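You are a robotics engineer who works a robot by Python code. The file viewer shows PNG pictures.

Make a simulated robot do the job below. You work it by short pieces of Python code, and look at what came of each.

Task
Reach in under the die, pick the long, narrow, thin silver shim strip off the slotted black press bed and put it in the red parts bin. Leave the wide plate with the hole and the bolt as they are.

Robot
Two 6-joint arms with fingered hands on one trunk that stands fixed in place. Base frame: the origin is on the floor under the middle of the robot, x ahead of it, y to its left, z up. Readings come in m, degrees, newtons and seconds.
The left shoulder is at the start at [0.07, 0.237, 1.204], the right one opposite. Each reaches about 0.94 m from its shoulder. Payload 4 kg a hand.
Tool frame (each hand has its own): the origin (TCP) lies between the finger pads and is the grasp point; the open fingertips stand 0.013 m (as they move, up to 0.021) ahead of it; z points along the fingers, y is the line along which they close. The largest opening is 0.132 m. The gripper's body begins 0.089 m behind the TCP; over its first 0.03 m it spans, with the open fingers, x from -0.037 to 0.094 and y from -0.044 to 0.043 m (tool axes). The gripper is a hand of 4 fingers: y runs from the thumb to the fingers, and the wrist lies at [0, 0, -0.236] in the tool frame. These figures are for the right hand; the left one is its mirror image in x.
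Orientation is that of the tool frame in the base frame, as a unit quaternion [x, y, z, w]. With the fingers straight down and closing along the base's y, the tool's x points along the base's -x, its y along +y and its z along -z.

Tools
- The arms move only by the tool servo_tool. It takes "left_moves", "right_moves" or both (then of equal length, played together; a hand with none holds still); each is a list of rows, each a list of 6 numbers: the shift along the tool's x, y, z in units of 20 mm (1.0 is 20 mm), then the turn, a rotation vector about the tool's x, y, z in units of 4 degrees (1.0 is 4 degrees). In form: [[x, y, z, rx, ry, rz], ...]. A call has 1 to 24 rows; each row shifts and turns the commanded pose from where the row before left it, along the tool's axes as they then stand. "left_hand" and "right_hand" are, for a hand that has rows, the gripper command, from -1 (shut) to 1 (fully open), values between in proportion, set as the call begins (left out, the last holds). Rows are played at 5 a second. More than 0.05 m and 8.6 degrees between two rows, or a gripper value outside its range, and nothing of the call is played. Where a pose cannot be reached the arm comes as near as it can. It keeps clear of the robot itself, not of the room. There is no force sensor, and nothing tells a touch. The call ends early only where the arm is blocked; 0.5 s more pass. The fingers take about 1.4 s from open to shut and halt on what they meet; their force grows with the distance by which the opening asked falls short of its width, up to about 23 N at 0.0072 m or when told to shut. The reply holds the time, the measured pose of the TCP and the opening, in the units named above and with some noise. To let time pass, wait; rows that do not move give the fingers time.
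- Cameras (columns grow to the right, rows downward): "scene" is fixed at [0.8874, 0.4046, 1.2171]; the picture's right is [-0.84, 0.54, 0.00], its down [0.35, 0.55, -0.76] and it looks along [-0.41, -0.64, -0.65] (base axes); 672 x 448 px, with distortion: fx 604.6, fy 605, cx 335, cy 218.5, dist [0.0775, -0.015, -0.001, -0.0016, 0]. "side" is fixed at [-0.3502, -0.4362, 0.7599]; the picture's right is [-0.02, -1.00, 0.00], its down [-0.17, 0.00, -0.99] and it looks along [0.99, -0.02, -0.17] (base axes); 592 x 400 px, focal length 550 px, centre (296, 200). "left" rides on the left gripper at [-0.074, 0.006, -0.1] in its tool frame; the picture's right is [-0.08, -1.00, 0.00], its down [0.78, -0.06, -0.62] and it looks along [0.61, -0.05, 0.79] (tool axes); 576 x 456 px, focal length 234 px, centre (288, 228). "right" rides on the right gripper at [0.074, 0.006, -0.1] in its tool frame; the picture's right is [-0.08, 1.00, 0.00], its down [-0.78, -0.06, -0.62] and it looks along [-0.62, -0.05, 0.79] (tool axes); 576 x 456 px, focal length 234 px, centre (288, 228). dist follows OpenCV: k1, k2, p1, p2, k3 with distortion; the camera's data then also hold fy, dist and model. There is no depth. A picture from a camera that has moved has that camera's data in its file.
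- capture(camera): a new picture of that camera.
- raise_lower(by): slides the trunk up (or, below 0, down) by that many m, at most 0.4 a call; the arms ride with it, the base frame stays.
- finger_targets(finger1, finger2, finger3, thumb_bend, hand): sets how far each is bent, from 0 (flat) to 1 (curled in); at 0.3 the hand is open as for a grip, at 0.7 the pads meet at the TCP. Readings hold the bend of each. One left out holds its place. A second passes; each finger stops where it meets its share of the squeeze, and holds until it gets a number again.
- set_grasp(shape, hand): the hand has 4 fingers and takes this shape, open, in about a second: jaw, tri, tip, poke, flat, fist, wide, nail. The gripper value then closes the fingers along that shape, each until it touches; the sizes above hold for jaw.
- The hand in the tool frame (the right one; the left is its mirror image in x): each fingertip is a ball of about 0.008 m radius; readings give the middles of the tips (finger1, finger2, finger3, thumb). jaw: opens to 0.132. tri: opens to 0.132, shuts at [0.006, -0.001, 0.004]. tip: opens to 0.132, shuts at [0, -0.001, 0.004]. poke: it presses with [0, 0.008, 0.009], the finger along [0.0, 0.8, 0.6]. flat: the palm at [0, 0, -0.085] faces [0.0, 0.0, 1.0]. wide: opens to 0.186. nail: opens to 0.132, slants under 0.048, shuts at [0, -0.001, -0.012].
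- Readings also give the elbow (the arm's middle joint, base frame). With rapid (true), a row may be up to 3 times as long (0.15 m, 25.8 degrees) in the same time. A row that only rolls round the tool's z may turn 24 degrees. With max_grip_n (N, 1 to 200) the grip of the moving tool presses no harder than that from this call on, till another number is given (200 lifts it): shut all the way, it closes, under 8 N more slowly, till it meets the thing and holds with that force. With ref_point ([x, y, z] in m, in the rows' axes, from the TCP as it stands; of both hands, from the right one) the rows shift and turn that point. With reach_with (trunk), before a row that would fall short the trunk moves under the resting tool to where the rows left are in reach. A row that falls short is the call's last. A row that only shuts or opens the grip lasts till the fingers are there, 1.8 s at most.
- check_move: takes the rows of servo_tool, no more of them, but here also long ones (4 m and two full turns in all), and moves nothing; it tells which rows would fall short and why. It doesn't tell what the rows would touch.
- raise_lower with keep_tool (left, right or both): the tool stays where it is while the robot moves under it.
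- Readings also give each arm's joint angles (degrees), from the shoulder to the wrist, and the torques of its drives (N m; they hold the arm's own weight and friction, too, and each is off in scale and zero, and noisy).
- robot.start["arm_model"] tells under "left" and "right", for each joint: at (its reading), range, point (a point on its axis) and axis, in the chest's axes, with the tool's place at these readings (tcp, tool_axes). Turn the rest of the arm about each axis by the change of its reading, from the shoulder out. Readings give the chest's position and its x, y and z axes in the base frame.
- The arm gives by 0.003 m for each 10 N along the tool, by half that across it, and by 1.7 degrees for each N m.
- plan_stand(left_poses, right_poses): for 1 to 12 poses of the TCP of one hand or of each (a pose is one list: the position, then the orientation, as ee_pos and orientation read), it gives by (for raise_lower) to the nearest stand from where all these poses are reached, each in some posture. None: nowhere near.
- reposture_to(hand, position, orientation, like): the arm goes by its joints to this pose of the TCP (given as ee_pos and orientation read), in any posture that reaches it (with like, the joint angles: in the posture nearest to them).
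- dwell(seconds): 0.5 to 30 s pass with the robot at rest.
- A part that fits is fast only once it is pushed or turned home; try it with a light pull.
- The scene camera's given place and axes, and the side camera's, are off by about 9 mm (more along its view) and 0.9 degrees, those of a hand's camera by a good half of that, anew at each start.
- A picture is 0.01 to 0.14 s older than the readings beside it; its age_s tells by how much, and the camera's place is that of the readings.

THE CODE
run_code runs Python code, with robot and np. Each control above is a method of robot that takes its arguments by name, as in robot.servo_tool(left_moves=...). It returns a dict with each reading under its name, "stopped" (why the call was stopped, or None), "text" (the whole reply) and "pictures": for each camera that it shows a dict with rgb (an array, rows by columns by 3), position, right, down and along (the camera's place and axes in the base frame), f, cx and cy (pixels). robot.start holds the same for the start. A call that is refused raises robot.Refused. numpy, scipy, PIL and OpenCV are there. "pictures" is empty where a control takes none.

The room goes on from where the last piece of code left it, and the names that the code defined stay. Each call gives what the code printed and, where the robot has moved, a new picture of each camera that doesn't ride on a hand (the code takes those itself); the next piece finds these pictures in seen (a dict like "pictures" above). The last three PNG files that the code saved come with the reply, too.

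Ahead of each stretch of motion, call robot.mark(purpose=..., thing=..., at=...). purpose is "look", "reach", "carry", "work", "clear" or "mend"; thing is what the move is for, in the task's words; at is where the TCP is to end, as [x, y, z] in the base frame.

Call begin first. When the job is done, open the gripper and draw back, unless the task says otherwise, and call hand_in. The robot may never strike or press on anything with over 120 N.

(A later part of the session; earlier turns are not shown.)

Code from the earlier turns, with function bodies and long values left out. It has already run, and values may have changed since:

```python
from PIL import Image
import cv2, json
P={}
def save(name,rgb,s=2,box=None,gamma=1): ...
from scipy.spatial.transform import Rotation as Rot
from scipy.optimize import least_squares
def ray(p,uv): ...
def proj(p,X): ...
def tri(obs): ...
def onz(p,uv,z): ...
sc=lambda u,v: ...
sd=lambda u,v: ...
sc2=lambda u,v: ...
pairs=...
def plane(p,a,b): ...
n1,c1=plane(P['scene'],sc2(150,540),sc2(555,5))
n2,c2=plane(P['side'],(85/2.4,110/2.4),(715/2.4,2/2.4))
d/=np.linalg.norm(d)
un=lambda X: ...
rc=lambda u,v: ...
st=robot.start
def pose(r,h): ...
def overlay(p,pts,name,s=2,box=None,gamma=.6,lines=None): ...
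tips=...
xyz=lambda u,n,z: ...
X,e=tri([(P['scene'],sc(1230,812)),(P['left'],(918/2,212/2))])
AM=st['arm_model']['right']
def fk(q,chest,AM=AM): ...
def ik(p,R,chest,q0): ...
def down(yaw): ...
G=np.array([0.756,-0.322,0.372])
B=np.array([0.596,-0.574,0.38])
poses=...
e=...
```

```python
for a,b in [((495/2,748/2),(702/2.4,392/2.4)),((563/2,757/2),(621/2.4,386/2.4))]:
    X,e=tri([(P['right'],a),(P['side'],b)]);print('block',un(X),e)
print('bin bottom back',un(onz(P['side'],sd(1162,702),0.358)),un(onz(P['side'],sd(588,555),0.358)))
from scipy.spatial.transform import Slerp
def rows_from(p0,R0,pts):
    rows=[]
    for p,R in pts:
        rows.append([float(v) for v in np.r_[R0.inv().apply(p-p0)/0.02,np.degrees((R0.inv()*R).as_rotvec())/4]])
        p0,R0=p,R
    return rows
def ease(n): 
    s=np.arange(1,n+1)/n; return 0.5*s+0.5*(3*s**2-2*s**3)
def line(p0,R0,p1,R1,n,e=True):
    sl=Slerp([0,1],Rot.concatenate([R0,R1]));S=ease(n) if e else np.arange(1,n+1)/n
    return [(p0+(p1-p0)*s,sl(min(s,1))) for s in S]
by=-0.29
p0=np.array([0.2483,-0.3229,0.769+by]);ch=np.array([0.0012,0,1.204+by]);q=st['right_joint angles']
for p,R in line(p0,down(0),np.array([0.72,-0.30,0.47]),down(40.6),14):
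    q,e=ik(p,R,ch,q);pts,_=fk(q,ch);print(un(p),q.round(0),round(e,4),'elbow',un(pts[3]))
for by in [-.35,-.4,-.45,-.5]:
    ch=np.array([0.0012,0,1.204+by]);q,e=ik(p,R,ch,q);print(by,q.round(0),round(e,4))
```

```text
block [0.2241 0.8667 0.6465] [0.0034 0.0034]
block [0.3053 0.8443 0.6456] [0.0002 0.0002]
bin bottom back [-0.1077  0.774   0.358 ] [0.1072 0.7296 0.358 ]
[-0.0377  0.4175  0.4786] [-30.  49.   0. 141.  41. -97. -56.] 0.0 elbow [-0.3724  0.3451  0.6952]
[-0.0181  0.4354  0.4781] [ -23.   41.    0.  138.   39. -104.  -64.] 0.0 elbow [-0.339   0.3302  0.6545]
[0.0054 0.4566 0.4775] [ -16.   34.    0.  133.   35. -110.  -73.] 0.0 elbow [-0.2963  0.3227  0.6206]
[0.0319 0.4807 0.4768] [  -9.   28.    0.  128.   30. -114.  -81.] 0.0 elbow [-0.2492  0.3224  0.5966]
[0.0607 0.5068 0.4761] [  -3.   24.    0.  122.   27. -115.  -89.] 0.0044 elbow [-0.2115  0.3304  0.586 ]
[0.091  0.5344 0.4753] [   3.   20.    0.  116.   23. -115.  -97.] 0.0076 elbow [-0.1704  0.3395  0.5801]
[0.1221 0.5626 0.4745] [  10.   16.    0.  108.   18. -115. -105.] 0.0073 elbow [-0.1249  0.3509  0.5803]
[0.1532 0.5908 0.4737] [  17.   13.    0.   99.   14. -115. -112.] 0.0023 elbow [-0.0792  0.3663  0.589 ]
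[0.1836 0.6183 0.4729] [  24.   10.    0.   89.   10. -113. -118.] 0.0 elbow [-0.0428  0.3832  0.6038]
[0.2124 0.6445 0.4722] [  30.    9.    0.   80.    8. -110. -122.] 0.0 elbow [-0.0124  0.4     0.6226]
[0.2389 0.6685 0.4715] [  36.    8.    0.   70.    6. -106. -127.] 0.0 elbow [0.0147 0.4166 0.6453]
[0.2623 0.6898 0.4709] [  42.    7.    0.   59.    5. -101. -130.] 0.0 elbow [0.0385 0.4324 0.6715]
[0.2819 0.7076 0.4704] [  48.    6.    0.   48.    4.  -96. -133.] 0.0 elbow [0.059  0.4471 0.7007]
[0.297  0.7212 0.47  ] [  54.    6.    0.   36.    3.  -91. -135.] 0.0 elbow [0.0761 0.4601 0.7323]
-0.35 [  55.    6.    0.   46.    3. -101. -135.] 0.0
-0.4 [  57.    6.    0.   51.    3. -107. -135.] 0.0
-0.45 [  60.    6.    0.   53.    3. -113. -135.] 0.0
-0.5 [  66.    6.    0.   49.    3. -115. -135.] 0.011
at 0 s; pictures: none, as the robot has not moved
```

```python
scene_c=np.array([sc(*p) for p in [(1230,812),(1222,768),(1150,755),(1050,750),(950,755),(850,768),(780,792),(730,835),(700,885),(678,940),(660,998)]]+[sc2(362,890)])
side_c=np.array([(378,958),(385,860),(395,790),(402,740),(398,712),(380,697),(350,690),(315,681),(285,688),(230,715),(170,755),(125,785),(110,805),(108,828)])/2.4
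right_c=np.array([rc(*p) for p in [(1020,80),(1040,220),(1055,380),(1068,500),(1090,555),(1120,585),(1170,603),(1215,635),(1255,654),(1318,645)]]+[(790/2,560/2),(825/2,530/2)])
def dist_curve(q,C):
    a,b=C[:-1],C[1:];t=np.clip(((q-a)*(b-a)).sum(1)/((b-a)**2).sum(1),0,1);return np.min(np.linalg.norm(a+t[:,None]*(b-a)-q,axis=1))
for uv in side_c:
    o,d=ray(P['side'],uv);ts=np.arange(0.8,1.8,0.002);Xs=o+ts[:,None]*d
    e1=np.array([dist_curve(q,scene_c) for q in proj(P['scene'],Xs)]);e2=np.array([dist_curve(q,right_c) for q in proj(P['right'],Xs)])
    i=np.argmin(e1**2+(2*e2)**2);print(uv.round(0),un(Xs[i]),e1[i].round(1),e2[i].round(1))
```

```text
[158. 399.] [0.2548 0.5464 0.2414] 0.1 1.7
[160. 358.] [0.2899 0.5774 0.297 ] 0.0 1.9
[165. 329.] [0.3245 0.6106 0.3342] 0.0 1.6
[168. 308.] [0.431  0.6864 0.3276] 0.4 1.0
[166. 297.] [0.4203 0.6768 0.3592] 0.2 0.3
[158. 290.] [0.4402 0.6715 0.3696] 0.2 0.4
[146. 288.] [0.4901 0.671  0.3646] 0.2 0.0
[131. 284.] [0.5097 0.6472 0.3744] 13.5 4.0
[119. 287.] [0.5211 0.6233 0.3708] 31.0 6.4
[ 96. 298.] [0.4054 0.5152 0.4021] 18.9 25.2
[ 71. 315.] [0.4164 0.4705 0.3786] 40.6 27.2
[ 52. 327.] [0.4266 0.4389 0.3607] 64.2 33.2
[ 46. 335.] [0.428  0.4272 0.3478] 74.0 38.2
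[ 45. 345.] [0.4265 0.4238 0.3308] 79.7 42.8
at 0 s; pictures: none, as the robot has not moved
```

```python
def show(r,h='right'):
    print('t',r['time'],'stopped',r['stopped'],'pos',r[h+'_ee_pos'],un(r[h+'_ee_pos']),'q',r[h+'_orientation'],'w',r[h+'_width'])
    print(' tips',r[h+'_fingertips'],'bend',r[h+'_bend']);print(' joints',r[h+'_joint angles'],'tq',r[h+'_joint torques'],'chest',r['chest position'],'elbow',un(r[h+'_elbow']))
robot.mark(purpose='reach',thing='silver shim strip',at=[0.248,-0.323,0.44])
r=robot.set_grasp(shape='nail',hand='right');show(r)
r=robot.raise_lower(by=-0.33);show(r)
P1={c:robot.capture(camera=c)['pictures'][c] for c in ['right','side','scene']}
save('a.png',P1['right']['rgb'],2,gamma=.7)
```

```text
t 0.9 stopped None pos [0.2483, -0.3229, 0.769] [-0.0528  0.4039  0.769 ] q [0.0, 1.0, -0.001, -0.001] w 0.1322
 tips [[0.0231, 0.1007, -0.0116], [-0.0001, 0.0741, 0.0045], [-0.0236, 0.101, -0.011], [0.0002, -0.0761, 0.0037]] bend [0.04, 0.3, 0.04, 0.27]
 joints [-35.4, 56.0, 0.0, 143.4, 42.6, -91.2, -48.3] tq [0.98, 8.92, -0.34, 8.07, 0.28, 0.06, -0.12] chest [0.0012, -0.0001, 1.2039] elbow [-0.3923  0.3649  1.0243]
t 5.4 stopped None pos [0.2494, -0.3219, 0.4398] [-0.0513  0.404   0.4398] q [0.0, 1.0, -0.001, 0.0] w 0.1321
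 tips [[0.0233, 0.1018, -0.0125], [-0.0001, 0.0741, 0.0045], [-0.0226, 0.1028, -0.0125], [0.0002, -0.0761, 0.0037]] bend [0.02, 0.3, 0.02, 0.3]
 joints [-35.3, 56.2, 0.0, 143.5, 42.8, -91.2, -48.0] tq [0.6, 9.24, -0.49, 8.46, 0.3, 0.03, -0.12] chest [0.0018, -0.0003, 0.8722] elbow [-0.3926  0.3649  0.6916]
at 5 s; pictures: scene, side, a.png
```

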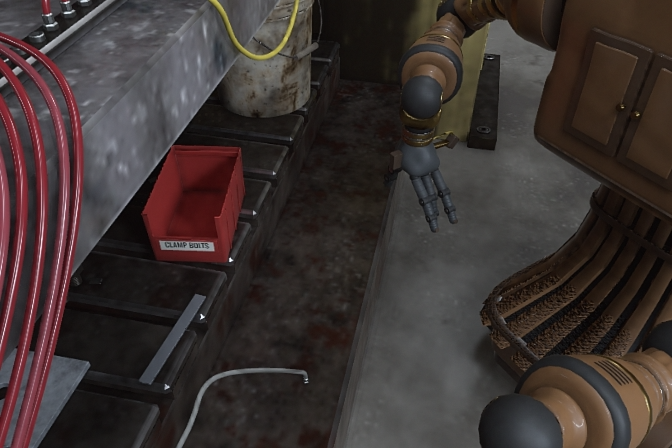

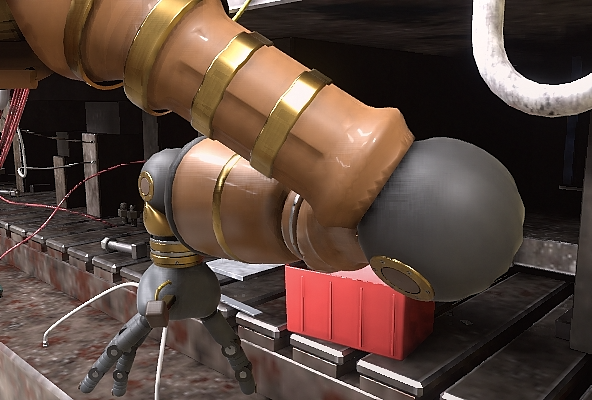

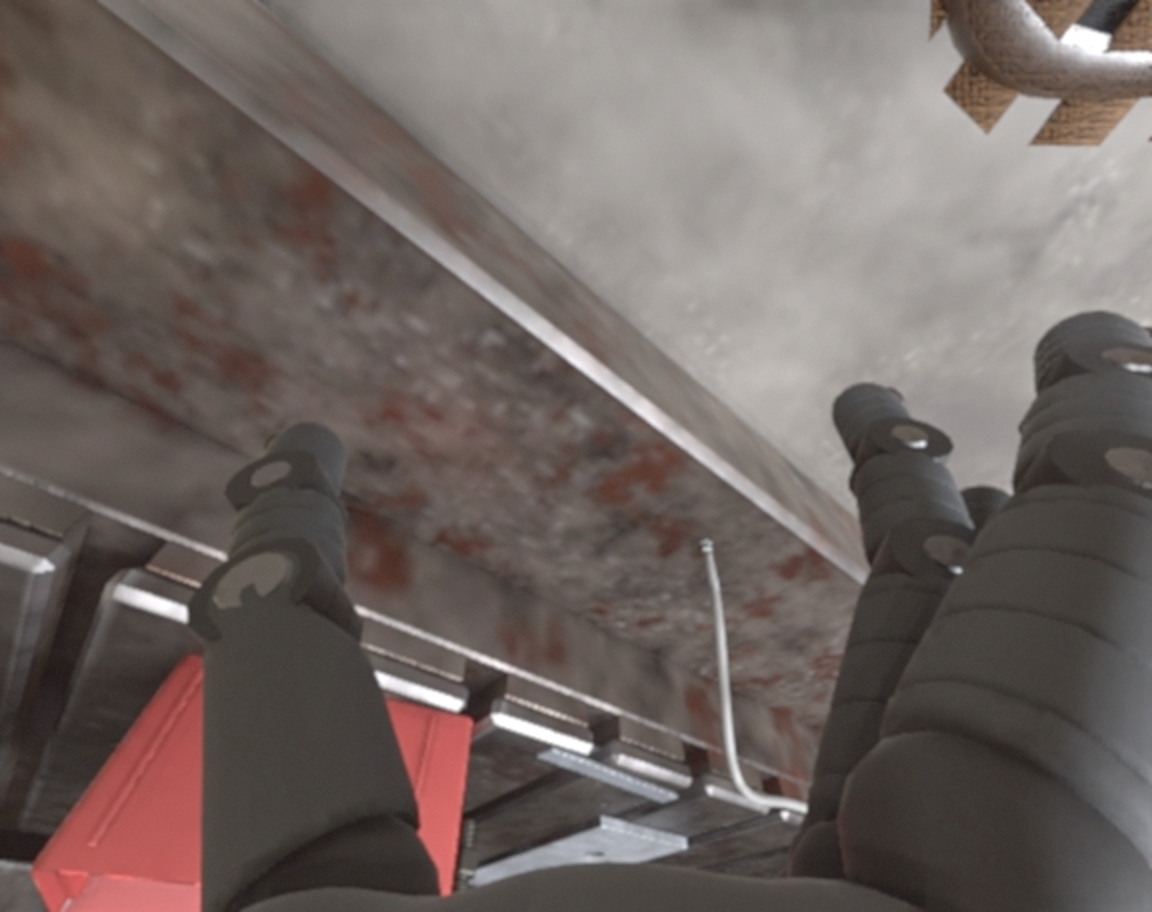

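```python
p0,R0=pose(r,'right')
W=np.array([0.728,-0.31,0.44])
pts=line(p0,R0,W,down(40.6),15)
# small forward lean in mid way, to stay off the wrist's limit
S=ease(15)
pts=[(p,Rot.from_rotvec([0,-np.radians(4)*np.sin(np.pi*s),0])*R) for (p,R),s in zip(pts,S)]
q=r['right_joint angles'];ch=np.array(r['chest position'])
for p,R in pts:
    q,e=ik(p,R,ch,q);print(un(p),q.round(0),round(e,4))
rows=rows_from(p0,R0,pts)
print(np.abs(np.array(rows)).max(0))
print(robot.check_move(right_moves=rows)['text'])
```

```text
[-0.0375  0.4171  0.4398] [-30.  50.   0. 142.  41. -97. -54.] 0.0
[-0.0197  0.434   0.4398] [ -25.   44.    0.  139.   39. -102.  -62.] 0.0
[0.0015 0.4541 0.4398] [ -19.   37.    0.  136.   36. -107.  -69.] 0.0
[0.0254 0.4769 0.4398] [ -12.   32.    0.  131.   33. -110.  -77.] 0.0
[0.0515 0.5017 0.4399] [  -6.   26.    0.  126.   28. -113.  -85.] 0.0
[0.0791 0.5281 0.4399] [   0.   22.    0.  120.   24. -114.  -93.] 0.0
[0.1077 0.5552 0.4399] [   6.   18.    0.  114.   20. -115. -101.] 0.0
[0.1366 0.5827 0.4399] [  12.   15.    0.  106.   17. -114. -107.] 0.0
[0.1652 0.6099 0.4399] [  19.   13.    0.   98.   14. -113. -113.] 0.0
[0.1928 0.6362 0.4399] [  25.   11.    0.   89.   11. -110. -119.] 0.0
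[0.2189 0.661  0.44  ] [  31.   10.    0.   79.    9. -108. -124.] 0.0
[0.2429 0.6838 0.44  ] [  37.    8.    0.   69.    7. -104. -128.] 0.0
[0.264 0.704 0.44 ] [  44.    7.    0.   58.    6. -101. -131.] 0.0
[0.2818 0.7209 0.44  ] [  50.    7.    0.   46.    4.  -96. -134.] 0.0
[0.2956 0.734  0.44  ] [  57.    6.    0.   33.    3.  -90. -136.] 0.0
[1.9106 0.8304 0.1373 0.1053 0.1795 0.8451]
every row is in reach
right fingertips at the last pose, as now bent (base frame): [[0.643, -0.248, 0.452], [0.679, -0.254, 0.435], [0.678, -0.218, 0.452], [0.777, -0.368, 0.436]]
at 5 s; pictures: scene, side
```

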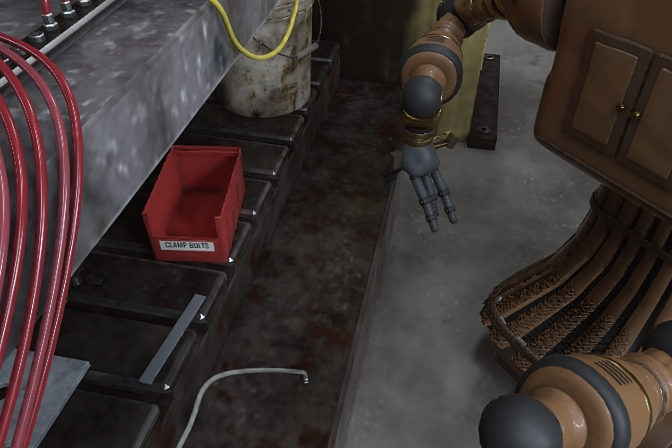

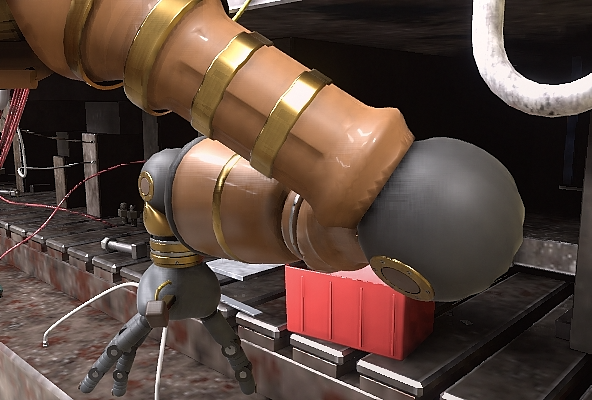

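```python
robot.mark(purpose='reach',thing='silver shim strip',at=[float(v) for v in W])
r=robot.servo_tool(right_moves=rows,right_hand=2*0.033/0.132-1);show(r)
if r['stopped'] is None:
    r=robot.raise_lower(by=-0.17,keep_tool='right');show(r)
P2={c:robot.capture(camera=c)['pictures'][c] for c in ['right','side','scene']}
r2=r
save('a.png',P2['right']['rgb'],2.5,gamma=.7)
```

```text
t 9.2 stopped None pos [0.7273, -0.3096, 0.4393] [0.2954 0.7332 0.4393] q [-0.346, 0.938, 0.001, 0.0] w 0.0339
 tips [[0.0229, 0.1008, -0.0116], [0.0, 0.024, -0.0111], [-0.023, 0.1008, -0.0113], [0.0003, -0.0271, -0.0122]] bend [0.02, 0.65, 0.02, 0.5]
 joints [57.6, 6.3, 0.0, 31.9, 3.6, -89.7, -136.0] tq [18.6, 1.87, -0.5, 11.27, 0.22, -0.21, -0.11] chest [0.002, -0.0001, 0.8724] elbow [0.0783 0.4675 0.7111]
t 12.4 stopped None pos [0.7269, -0.3099, 0.4397] [0.2949 0.7331 0.4397] q [-0.346, 0.938, 0.001, 0.0] w 0.0339
 tips [[0.0229, 0.1008, -0.0116], [0.0, 0.024, -0.0111], [-0.023, 0.1008, -0.0113], [0.0003, -0.0271, -0.0122]] bend [0.02, 0.65, 0.02, 0.5]
 joints [63.0, 6.9, 0.0, 49.5, 3.6, -112.7, -135.3] tq [18.88, 1.57, -0.33, 10.5, 0.22, -0.14, -0.18] chest [0.001, 0.0001, 0.7061] elbow [0.0852 0.4837 0.5747]
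at 12 s; pictures: scene, side, a.png
```

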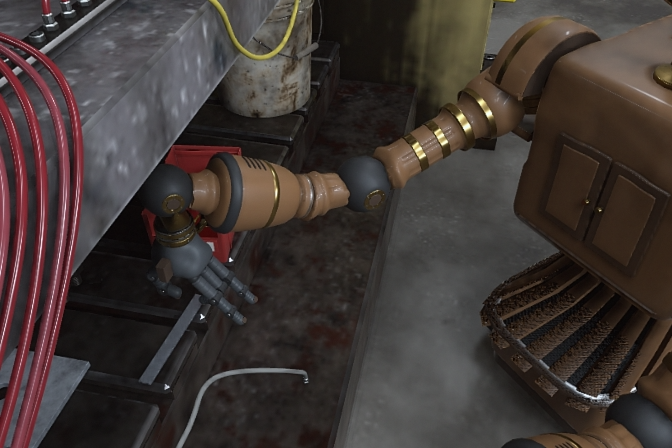

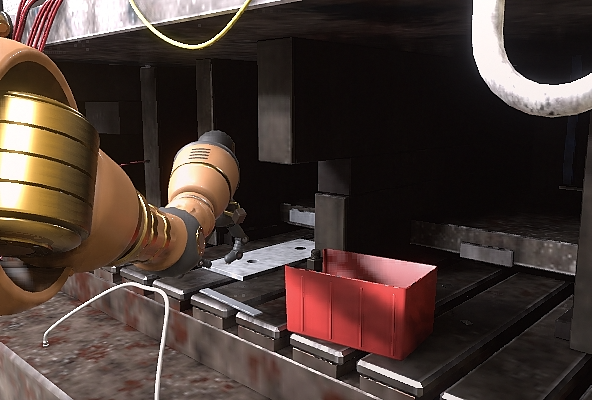

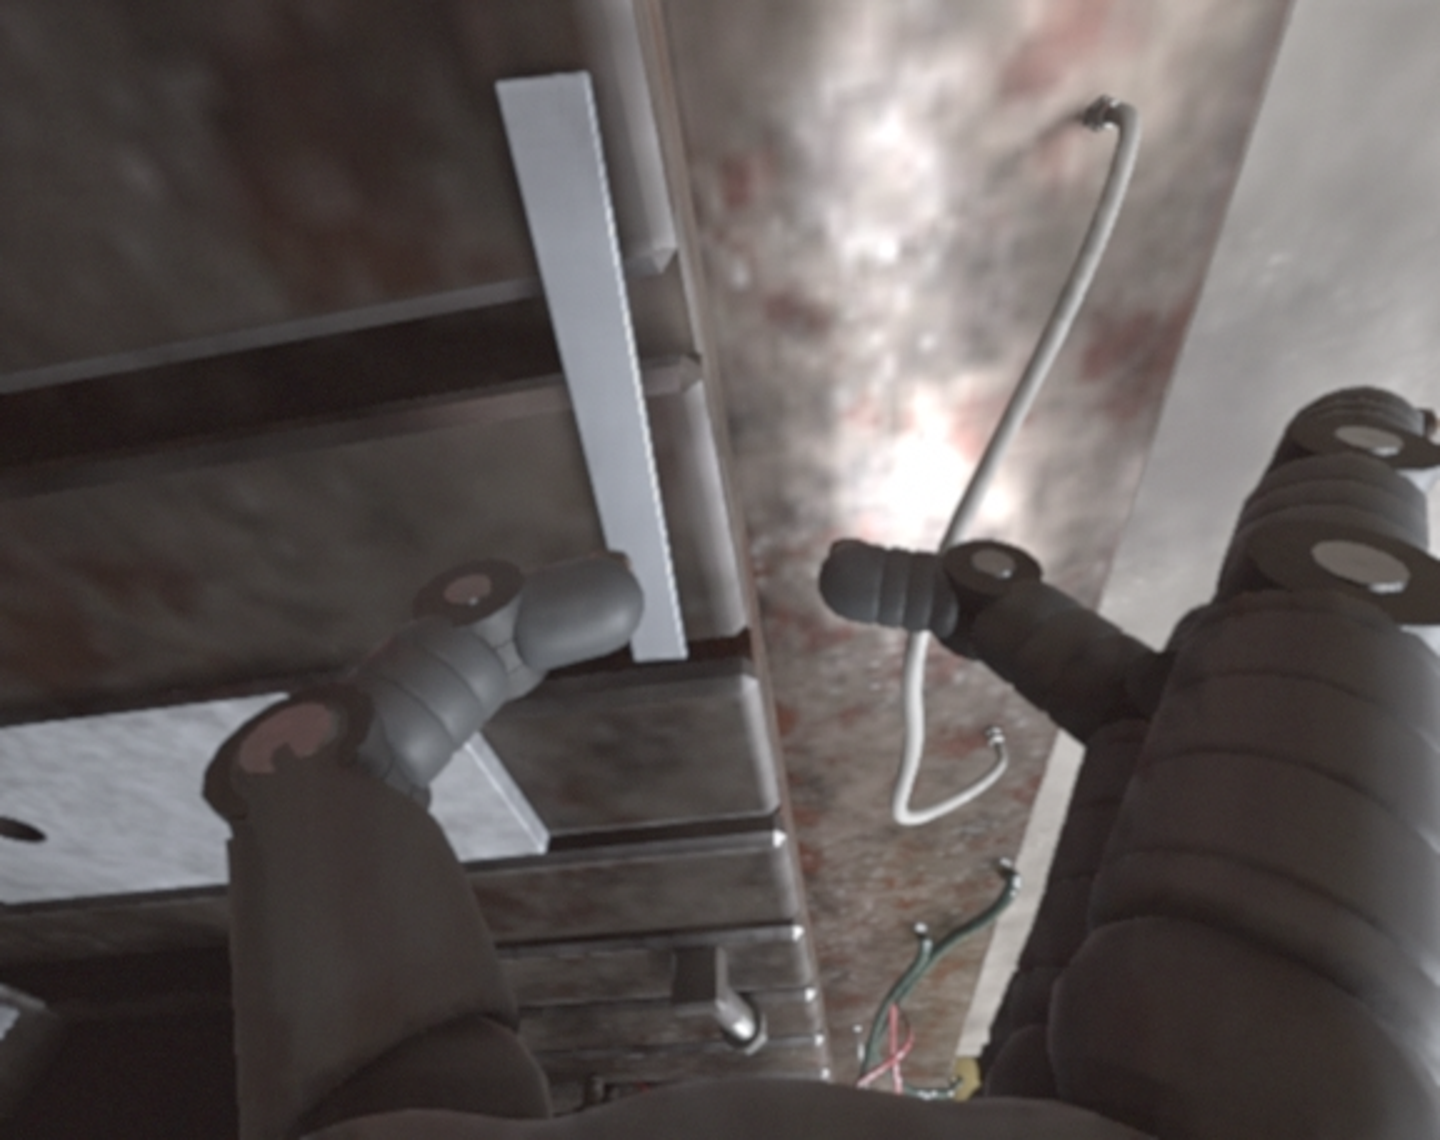

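```python
t,R=pose(r2,'right')
tp=t+R.apply(r2['right_fingertips'])
save('a.png',P2['right']['rgb'],10,box=(180,10,290,130),gamma=.7)
overlay(P2['right'],tp,'b.png',7,(200,190,400,290),gamma=.7)
save('c.png',P1['right']['rgb'],10,box=(220,335,360,440),gamma=.7)
for uv in [(496,82),(586,72),(634,661),(686,657)]:
    print([un(onz(P2['right'],np.array(uv)/2.5,z)) for z in (0.355,0.36,0.365)])
```

```text
[array([0.206 , 0.7739, 0.355 ]), array([0.2064, 0.7725, 0.36  ]), array([0.2068, 0.7711, 0.365 ])]
[array([0.2076, 0.7519, 0.355 ]), array([0.208 , 0.7511, 0.36  ]), array([0.2083, 0.7503, 0.365 ])]
[array([0.408 , 0.7907, 0.355 ]), array([0.4029, 0.7888, 0.36  ]), array([0.3978, 0.7869, 0.365 ])]
[array([0.4092, 0.7668, 0.355 ]), array([0.4041, 0.7656, 0.36  ]), array([0.3989, 0.7644, 0.365 ])]
at 12 s; pictures: a.png, b.png, c.png
```

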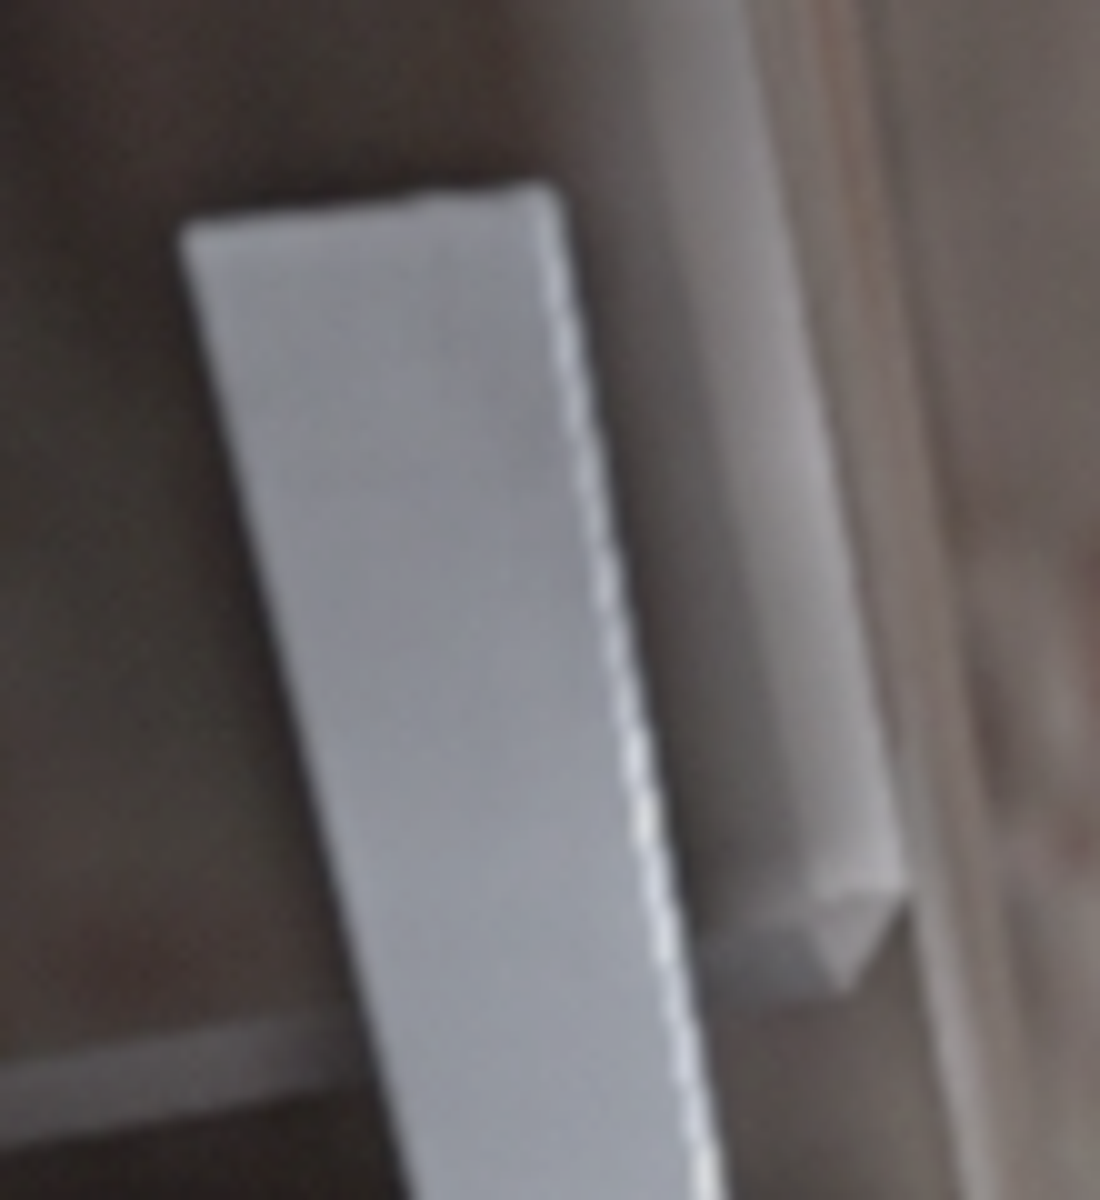

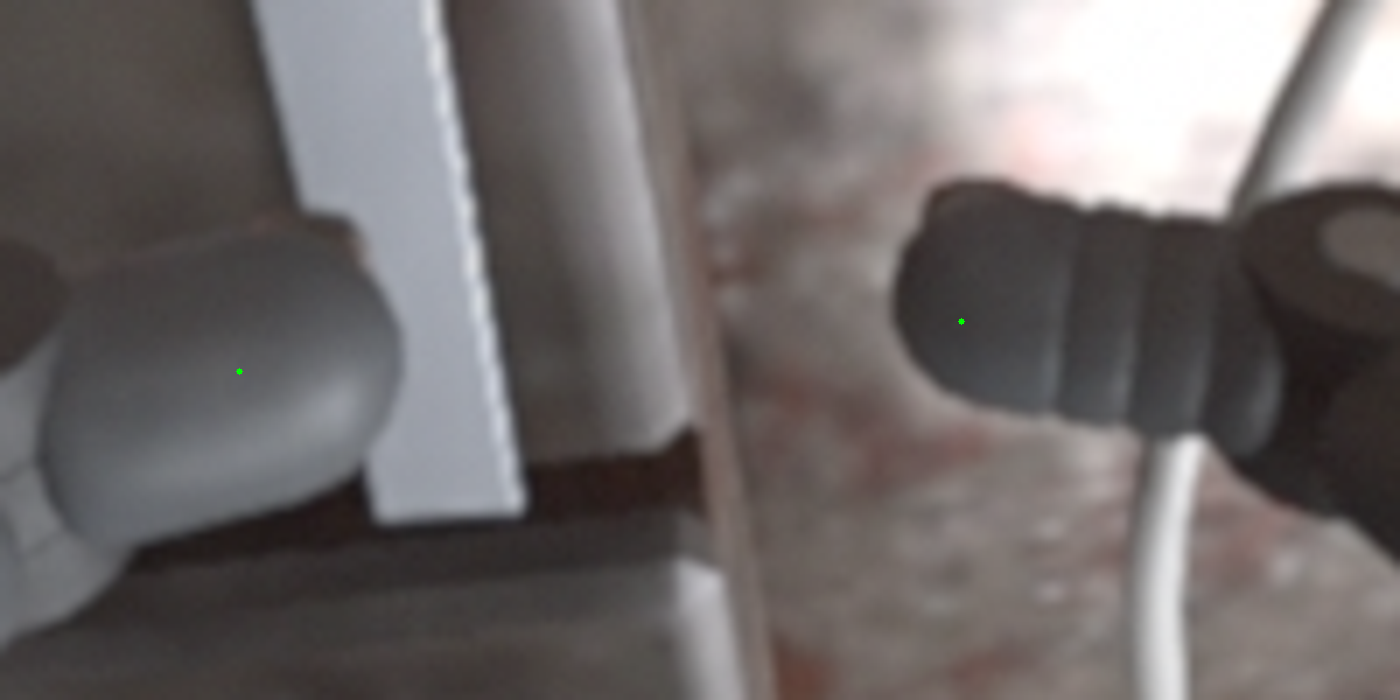

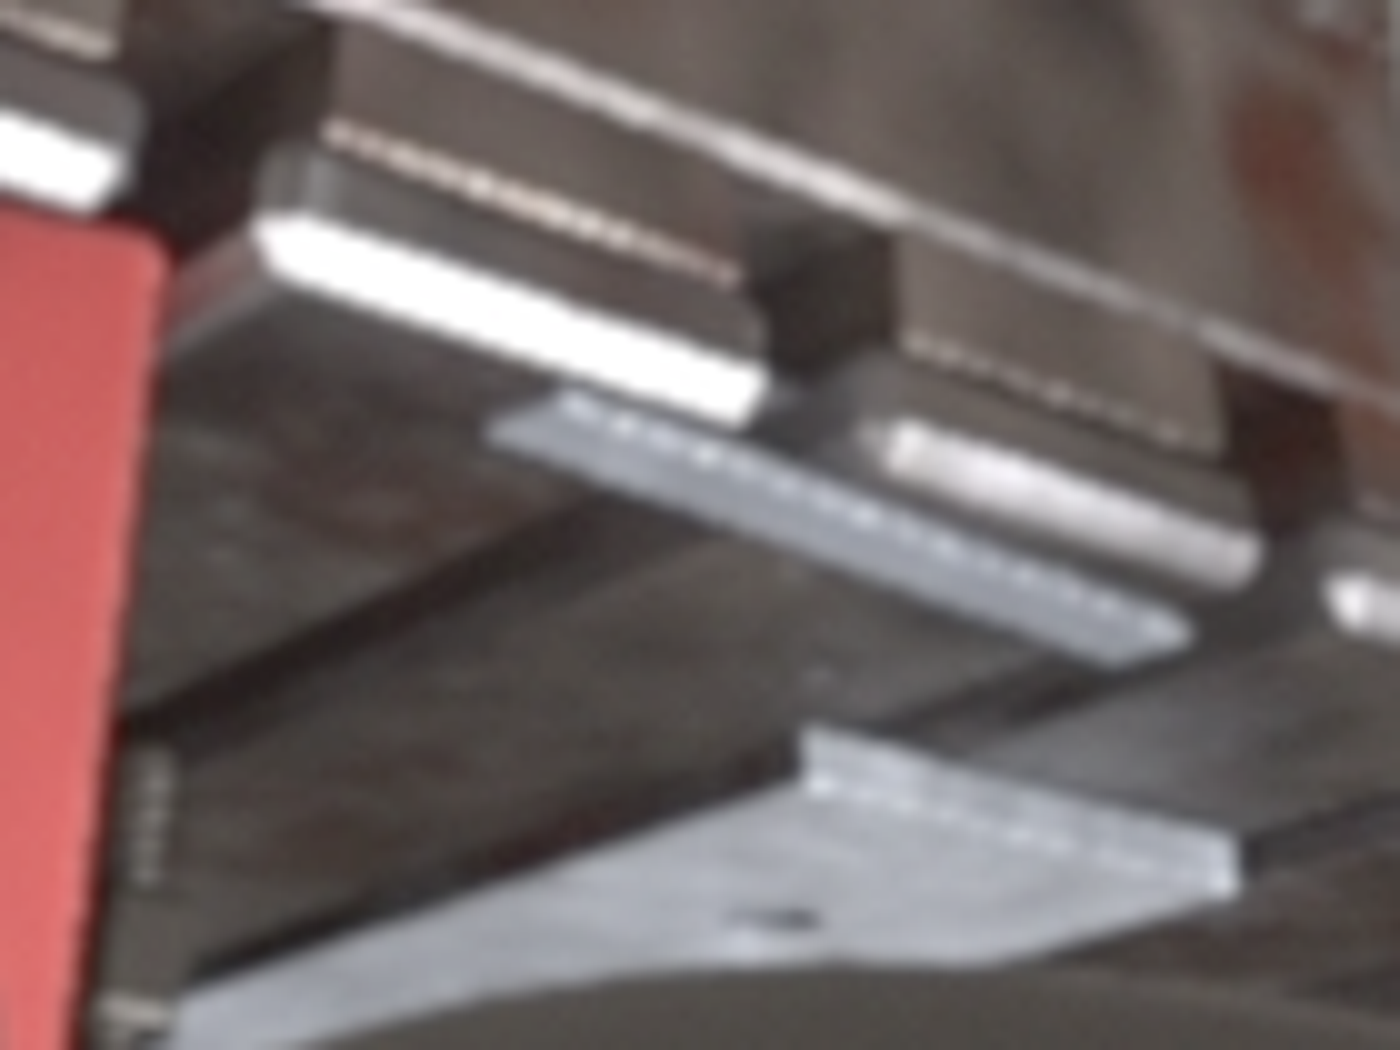

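```python
def adj(p,x):
    M=np.stack([p['right'],p['down'],p['along']],1)
    q=dict(p);q['position']=np.array(p['position'])+M@x[:3];M2=M@Rot.from_rotvec(x[3:]).as_matrix()
    q['right'],q['down'],q['along']=M2.T;return q
CI={'scene':0,'side':1,'right':2}
obs=[] # (camname,pic,pointname or fixed xyz,uv,sigma)
for k,(a,b) in pairs.items():
    if k in('cable_end',):continue
    s=2 if k.startswith('corner') or k=='bin_bot_front_out' else 0.7
    obs+= [('scene',P['scene'],k,a,s),('side',P['side'],k,b,s)]
for k,uv in {'s_bin_in':rc(690,480),'s_bin_out':rc(722,452),'s_far_in':rc(938,652),'s_far_out':rc(978,626),'bin_top_front_out':rc(548,562),'bin_top_front_in':rc(425,732)}.items(): obs.append(('right',P['right'],k,uv,1))
r1c=lambda u,v:(220+u/10,335+v/10)
for k,uv in {'s_bin_in':r1c(482,435),'s_bin_out':r1c(565,393),'s_far_in':r1c(1115,668),'s_far_out':r1c(1198,635),'plate_corner':r1c(805,785)}.items(): obs.append(('right',P1['right'],k,uv,1))
for k,uv in {'s_bin_in':(180+18.0,10+23.0),'s_bin_out':(180+54.3,10+18.8),'s_far_in':(200+374/7,190+526/7),'s_far_out':(200+520/7,190+517/7)}.items(): obs.append(('right',P2['right'],k,uv,.6))
obs+=[('scene',P['scene'],'cab',sc(1230,812),1),('right',P['right'],'cab',rc(1020,80),1),('right',P1['right'],'cab',(707/2,545/2),1),('right',P2['right'],'cab',(1097/2.5,115/2.5),2)]
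t0,R0_=pose(st,'right');nom=np.array([[0.023,0.074,0.005],[0,0.074,0.005],[-0.023,0.074,0.005],[0,-0.076,0.004]]);T0=t0+R0_.apply(nom)
for X,uv in zip(T0,[(890,325),(861,410),(835,476),(316,452)]): obs.append(('right',P['right'],X,np.array(uv)/2,1.5))
for X,uv in zip(tp[[1,3]],[(1009,300),(278,355)]): obs.append(('right',P2['right'],X,(200+uv[0]/7,190+uv[1]/7),1.5))
for X,uv in zip(T0,[(211,612),(260,612),(300,612),(1095,610)]): obs.append(('side',P['side'],X,(60+uv[0]/6,uv[1]/6),1))
for X,uv in zip(T0,[(705,515),(615,545),(521,575),(162,272)]): obs.append(('scene',P['scene'],X,(380+uv[0]/8,uv[1]/8),1))
def bundle(obs):
    names=sorted({o[2] for o in obs if isinstance(o[2],str)})
    X0=[tri([(o[1],o[3]) for o in obs if isinstance(o[2],str) and o[2]==n])[0] for n in names]
    sig=np.r_[[.005,.005,.008],[.009]*3,[.005,.005,.008],[.009]*3,[.003]*3,[.005]*3]
    def f(x):
        res=[x[:18]/sig];Xs=x[18:].reshape(-1,3)
        for c,p,k,uv,s in obs:
            X=Xs[names.index(k)] if isinstance(k,str) else k
            res.append((proj(adj(p,x[6*CI[c]:6*CI[c]+6]),X)[0]-uv)/s)
        return np.concatenate(res)
    s=least_squares(f,np.r_[np.zeros(18),np.ravel(X0)],x_scale=0.005,loss='soft_l1',f_scale=2)
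    cov=np.linalg.inv(s.jac.T@s.jac);sd_=np.sqrt(np.diag(cov))[18:].reshape(-1,3)
    return s,dict(zip(names,s.x[18:].reshape(-1,3))),dict(zip(names,sd_))
s,PT,SD=bundle(obs)
CX={c:s.x[6*i:6*i+6] for c,i in CI.items()};print(CX);print('rms',np.sqrt(np.mean(s.fun**2)),np.abs(s.fun).max())
for k in PT: print(k,PT[k],un(PT[k]),SD[k])
C=np.mean([PT[k] for k in ['s_bin_in','s_bin_out','s_far_in','s_far_out']],0)
d=(PT['s_far_in']+PT['s_far_out']-PT['s_bin_in']-PT['s_bin_out'])/2
print('centre',C,un(C),'len',np.linalg.norm(d),'yaw',np.degrees(np.arctan2(d[1],d[0])),'w',np.linalg.norm(PT['s_bin_in']-PT['s_bin_out']),np.linalg.norm(PT['s_far_in']-PT['s_far_out']))
pc=adj(P2['right'],CX['right'])
for nm,uv in {'flat front edge a':(665,420),'flat front edge b':(712,620),'slot edge':(520,418),'front':(700,385)}.items(): print(nm,un(onz(pc,np.array(uv)/2.5,C[2]-.002)))
```

```text
{'scene': array([-0.0034,  0.0021,  0.0029, -0.0037, -0.0032,  0.0038]), 'side': array([ 0.0026,  0.0039, -0.0025,  0.0069,  0.0081, -0.0026]), 'right': array([-0.0025,  0.0005,  0.    , -0.0011, -0.0047,  0.0063])}
rms 0.5139382033872006 1.420682821122739
bin_bot_front_out [ 0.6092 -0.4518  0.3538] [0.1112 0.7502 0.3538] [0.0039 0.0033 0.0037]
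bin_top_back_in [ 0.5948 -0.7199  0.4795] [-0.0885  0.9296  0.4795] [0.002  0.002  0.0022]
bin_top_back_out [ 0.476  -0.6367  0.4786] [-0.1136  0.7868  0.4786] [0.0019 0.0018 0.0019]
bin_top_front_in [ 0.7275 -0.5264  0.4793] [0.1422 0.8867 0.4793] [0.0016 0.0016 0.0019]
bin_top_front_out [ 0.6126 -0.4475  0.4785] [0.1168 0.7496 0.4785] [0.0015 0.0013 0.0017]
cab [ 0.5692 -0.2141  0.2036] [0.2511 0.5539 0.2036] [0.0014 0.0016 0.0023]
cornerA [ 0.8131 -0.2437  0.3489] [0.4026 0.7473 0.3489] [0.0031 0.0035 0.0043]
cornerB [ 0.707  -0.3514  0.3499] [0.2514 0.7484 0.3499] [0.0035 0.0034 0.0039]
cornerC [ 0.5989 -0.4593  0.3498] [0.0987 0.7482 0.3498] [0.0039 0.0033 0.0037]
plate_corner [ 0.9037 -0.3487  0.3663] [0.3925 0.8856 0.3663] [0.0016 0.0015 0.0021]
s_bin_in [ 0.6945 -0.4031  0.3573] [0.2061 0.7762 0.3573] [0.0006 0.0008 0.0017]
s_bin_out [ 0.6802 -0.3863  0.3573] [0.2078 0.7541 0.3573] [0.0006 0.0007 0.0017]
s_far_in [ 0.8487 -0.2741  0.3578] [0.4063 0.7939 0.3578] [0.0013 0.0009 0.0016]
s_far_out [ 0.8336 -0.2559  0.3574] [0.4085 0.7704 0.3574] [0.0012 0.001  0.0016]
centre [ 0.7643 -0.3298  0.3574] [0.3072 0.7736 0.3574] len 0.2011676892290282 yaw 40.14540241444228 w 0.022126042539305266 0.023586699927352676
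flat front edge a [0.2969 0.7552 0.3554]
flat front edge b [0.3887 0.7554 0.3554]
slot edge [0.2882 0.8024 0.3554]
front [0.2871 0.7415 0.3554]
at 12 s; pictures: none, as the robot has not moved
```

```python
yaw=40.15;ud=np.array([np.cos(np.radians(yaw)),np.sin(np.radians(yaw)),0]);nd=np.array([ud[1],-ud[0],0])
RG=down(yaw)*Rot.from_euler('y',-1.5,degrees=True)
Gxy=C-0.004*ud+0.0005*nd
q=r['right_joint angles']
for zc,z in [(0.706,0.44),(0.631,0.365),(0.631,0.349)]:
    q,e=ik(np.r_[Gxy[:2],z],RG,np.array([0.001,0,zc]),q);print(q.round(1),e)
p0,R0=pose(r,'right')
A=np.r_[Gxy[:2],0.44]
rows=rows_from(p0,R0,line(p0,R0,A,RG,4))
print(A,un(A));print(robot.check_move(right_moves=rows)['text'].split('\n')[:4])
```

```text
[  73.5    8.5    0.    28.2    3.6 -101.  -137.6] 1.2263705096351315e-13
[  73.5    8.5    0.    28.2    3.6 -101.  -137.6] 1.2264502849219296e-13
[  72.7    8.5    0.    27.3    3.7  -99.2 -137.6] 3.101880413343321e-13
[ 0.7615 -0.3328  0.44  ] [0.3031 0.7738 0.44  ]
['every row is in reach', 'right fingertips at the last pose, as now bent (base frame): [[0.678, -0.27, 0.45], [0.746, -0.314, 0.451], [0.714, -0.24, 0.451], [0.779, -0.352, 0.452]]']
at 12 s; pictures: scene, side
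```

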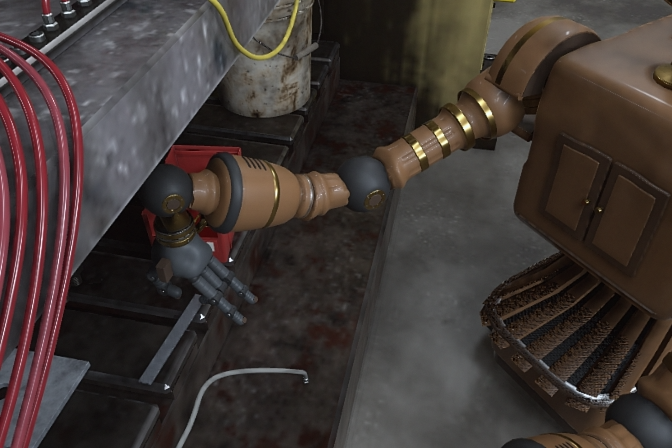

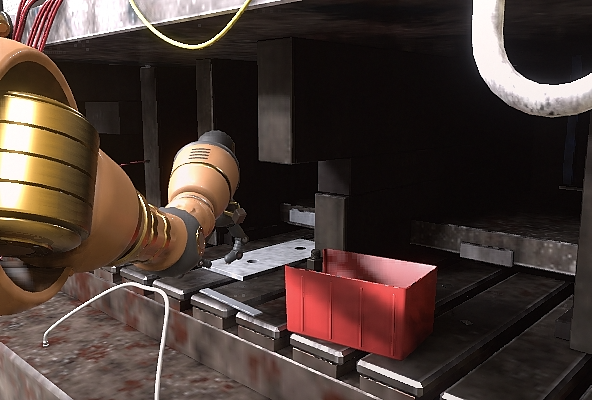

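```python
robot.mark(purpose='reach',thing='silver shim strip',at=[float(A[0]),float(A[1]),0.366])
r=robot.servo_tool(right_moves=rows,right_hand=2*0.029/0.132-1);show(r)
if r['stopped'] is None:
    r=robot.raise_lower(by=-0.073);show(r)
P3={c:robot.capture(camera=c)['pictures'][c] for c in ['right','side','scene']}
r3=r
SC=[PT[k] for k in ['s_bin_in','s_bin_out','s_far_out','s_far_in','s_bin_in']]
t,R=pose(r,'right');tp3=t+R.apply(r['right_fingertips'])
foot=[np.r_[p[:2],0.355] for p in tp3[[1,3]]]
overlay(adj(P3['right'],CX['right']),list(tp3)+foot,'a.png',4,(130,100,450,340),gamma=.7,lines=[SC])
overlay(adj(P3['side'],CX['side']),list(tp3),'b.png',8,(170,240,310,340),gamma=.6,lines=[SC])
overlay(adj(P3['scene'],CX['scene']),list(tp3),'c.png',7,(110,260,270,400),gamma=.6,lines=[SC])
```

```text
t 13.8 stopped None pos [0.7611, -0.3322, 0.4383] [0.3033 0.7731 0.4383] q [-0.343, 0.939, 0.005, 0.013] w 0.0282
 tips [[0.0228, 0.1015, -0.0117], [0.0002, 0.0222, -0.0108], [-0.023, 0.1, -0.0098], [-0.0004, -0.024, -0.0124]] bend [0.01, 0.66, 0.03, 0.5]
 joints [73.0, 8.5, 0.0, 29.3, 3.7, -101.4, -137.4] tq [19.74, 1.34, -0.25, 11.14, 0.29, -0.2, -0.04] chest [0.0013, 0.0001, 0.706] elbow [0.0896 0.499  0.6312]
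t 15.3 stopped None pos [0.7609, -0.332, 0.367] [0.3033 0.7728 0.367 ] q [-0.343, 0.939, 0.005, 0.013] w 0.0282
 tips [[0.0234, 0.1033, -0.0123], [0.0002, 0.0222, -0.0108], [-0.023, 0.1, -0.0098], [-0.0004, -0.024, -0.0124]] bend [0.01, 0.66, 0.03, 0.5]
 joints [73.2, 8.5, 0.0, 29.0, 3.7, -101.3, -137.4] tq [20.64, 1.45, -0.52, 10.86, 0.1, -0.02, -0.13] chest [-0.0001, -0.0021, 0.633] elbow [0.0928 0.4999 0.5615]
at 15 s; pictures: scene, side, a.png, b.png, c.png
```

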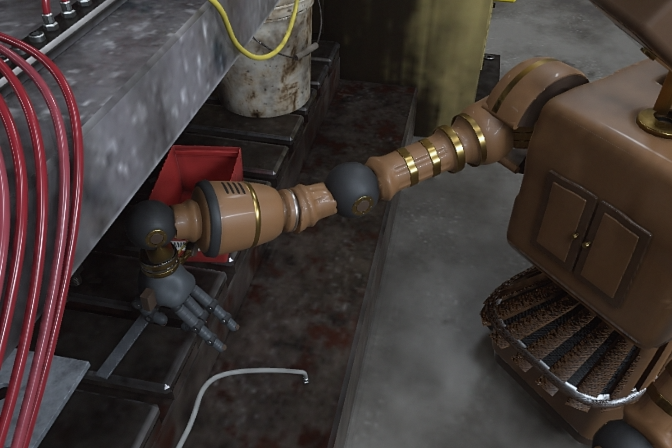

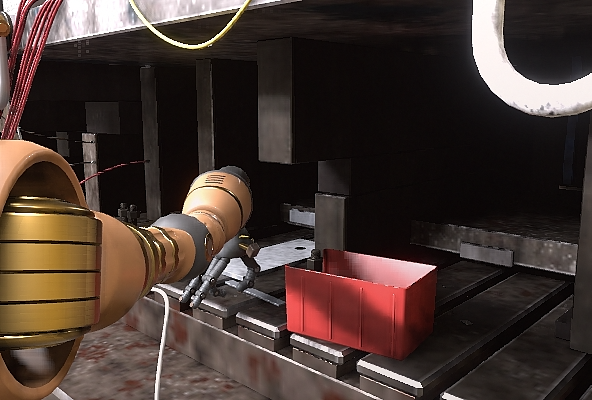

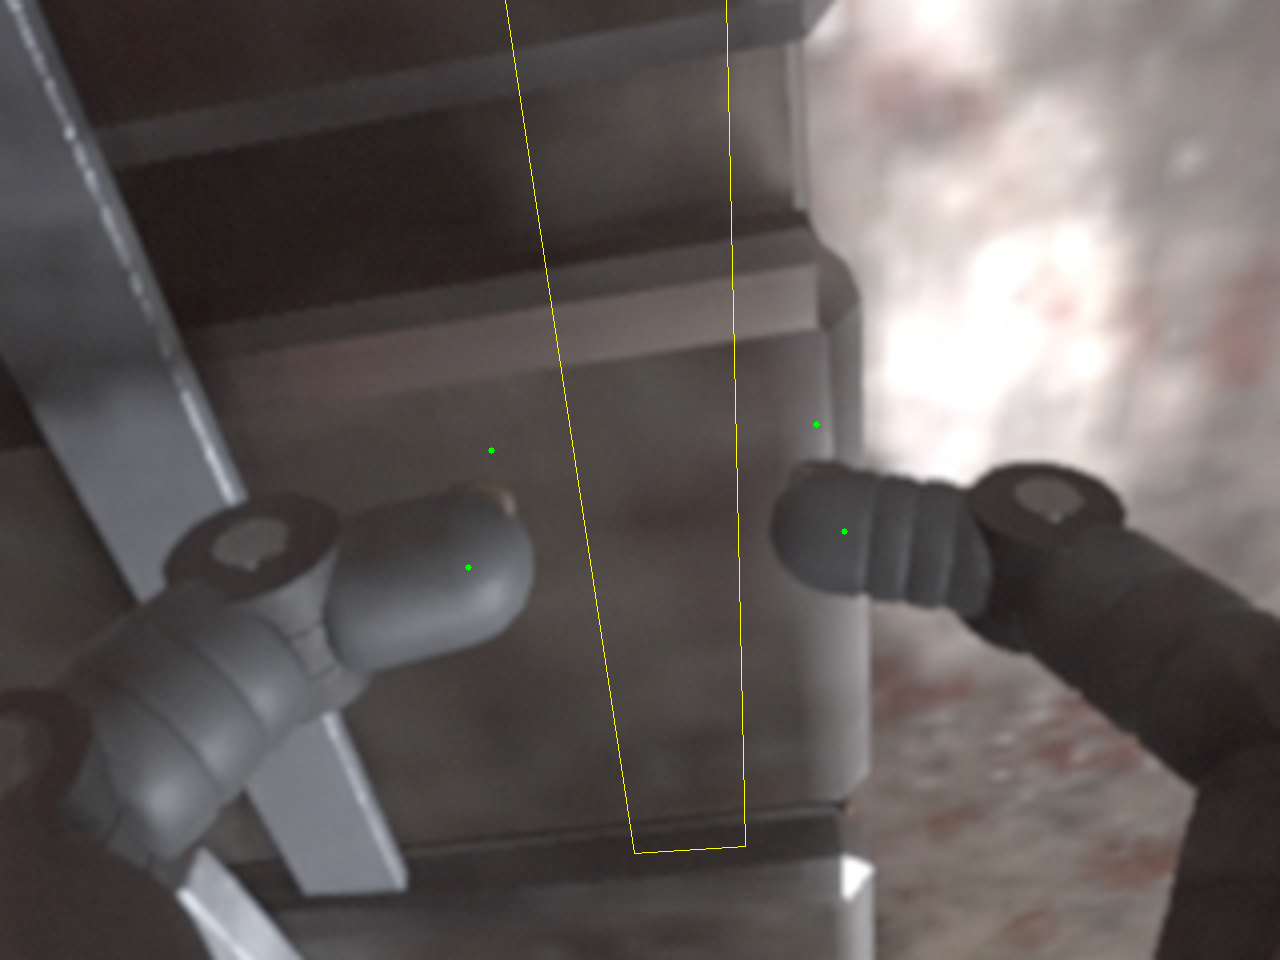

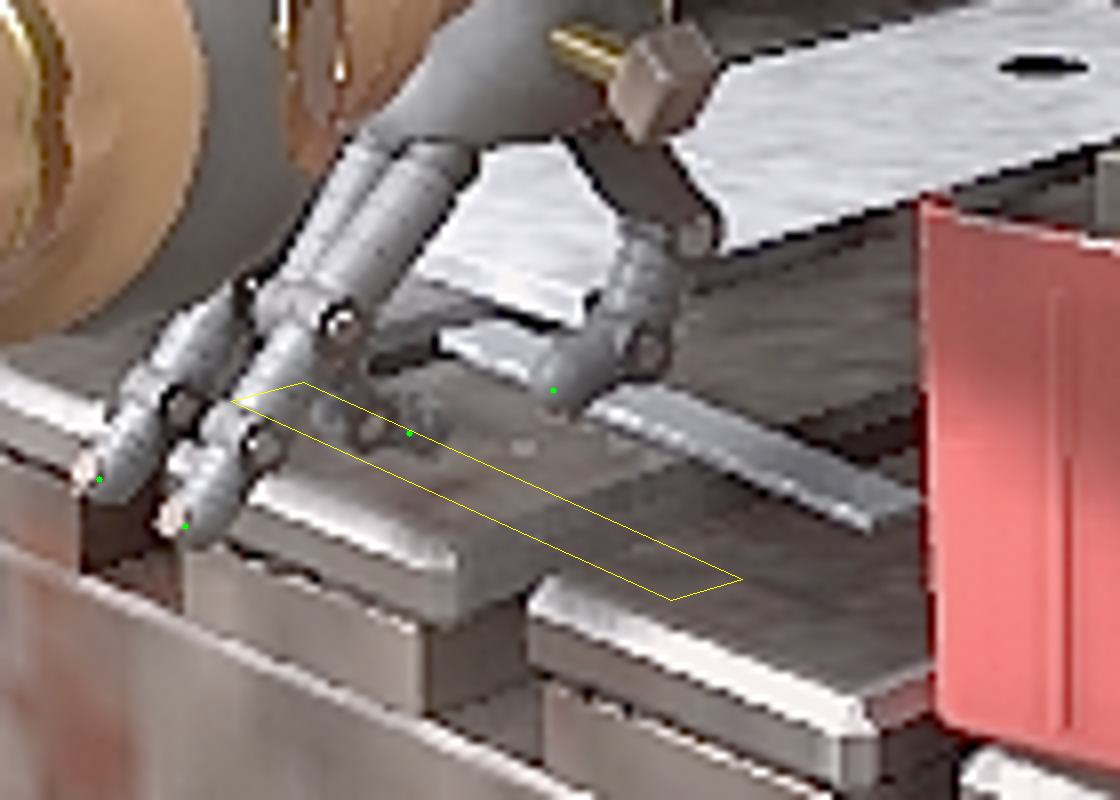

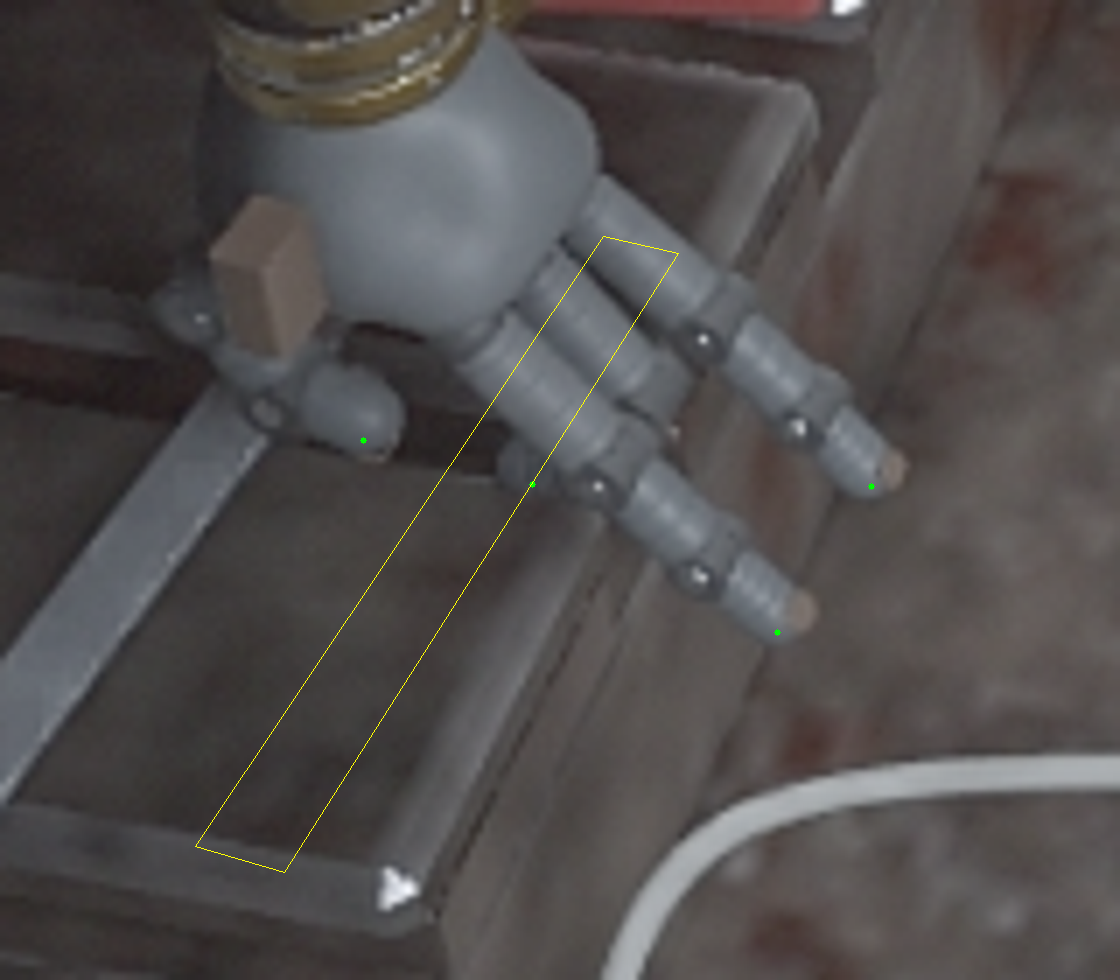

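```python
P4={c:robot.capture(camera=c)['pictures'][c] for c in ['right','side','scene']}
for c in P4: print(c,np.abs(P4[c]['rgb'].astype(int)-P3[c]['rgb']).mean())
save('a.png',P4['right']['rgb'],2.5,gamma=.6)
save('b.png',P4['scene']['rgb'],7,box=(30,260,230,420),gamma=.55)
save('c.png',P4['side']['rgb'],8,box=(180,225,340,330),gamma=.6)
pc=adj(P3['right'],CX['right'])
for uv in [(305,893),(405,889),(0,355),(178,365),(15,0)]:
    X=onz(pc,(130+uv[0]/4,100+uv[1]/4),0.3574);print(X,un(X))
print(un(onz(adj(P3['side'],CX['side']),(170+870/8,240+527/8),0.3574)))
```

```text
right 2.541155224577648
side 0.7832263513513513
scene 0.8004047973356009
[ 0.9051 -0.3243  0.3574] [0.4107 0.8693 0.3574]
[ 0.8906 -0.3068  0.3574] [0.4128 0.8467 0.3574]
[ 0.7981 -0.4107  0.3574] [0.2739 0.8547 0.3574]
[ 0.7863 -0.3914  0.3574] [0.2793 0.8327 0.3574]
[ 0.7534 -0.4187  0.3574] [0.2367 0.8287 0.3574]
[0.2093 0.8243 0.3574]
at 15 s; pictures: a.png, b.png, c.png
```

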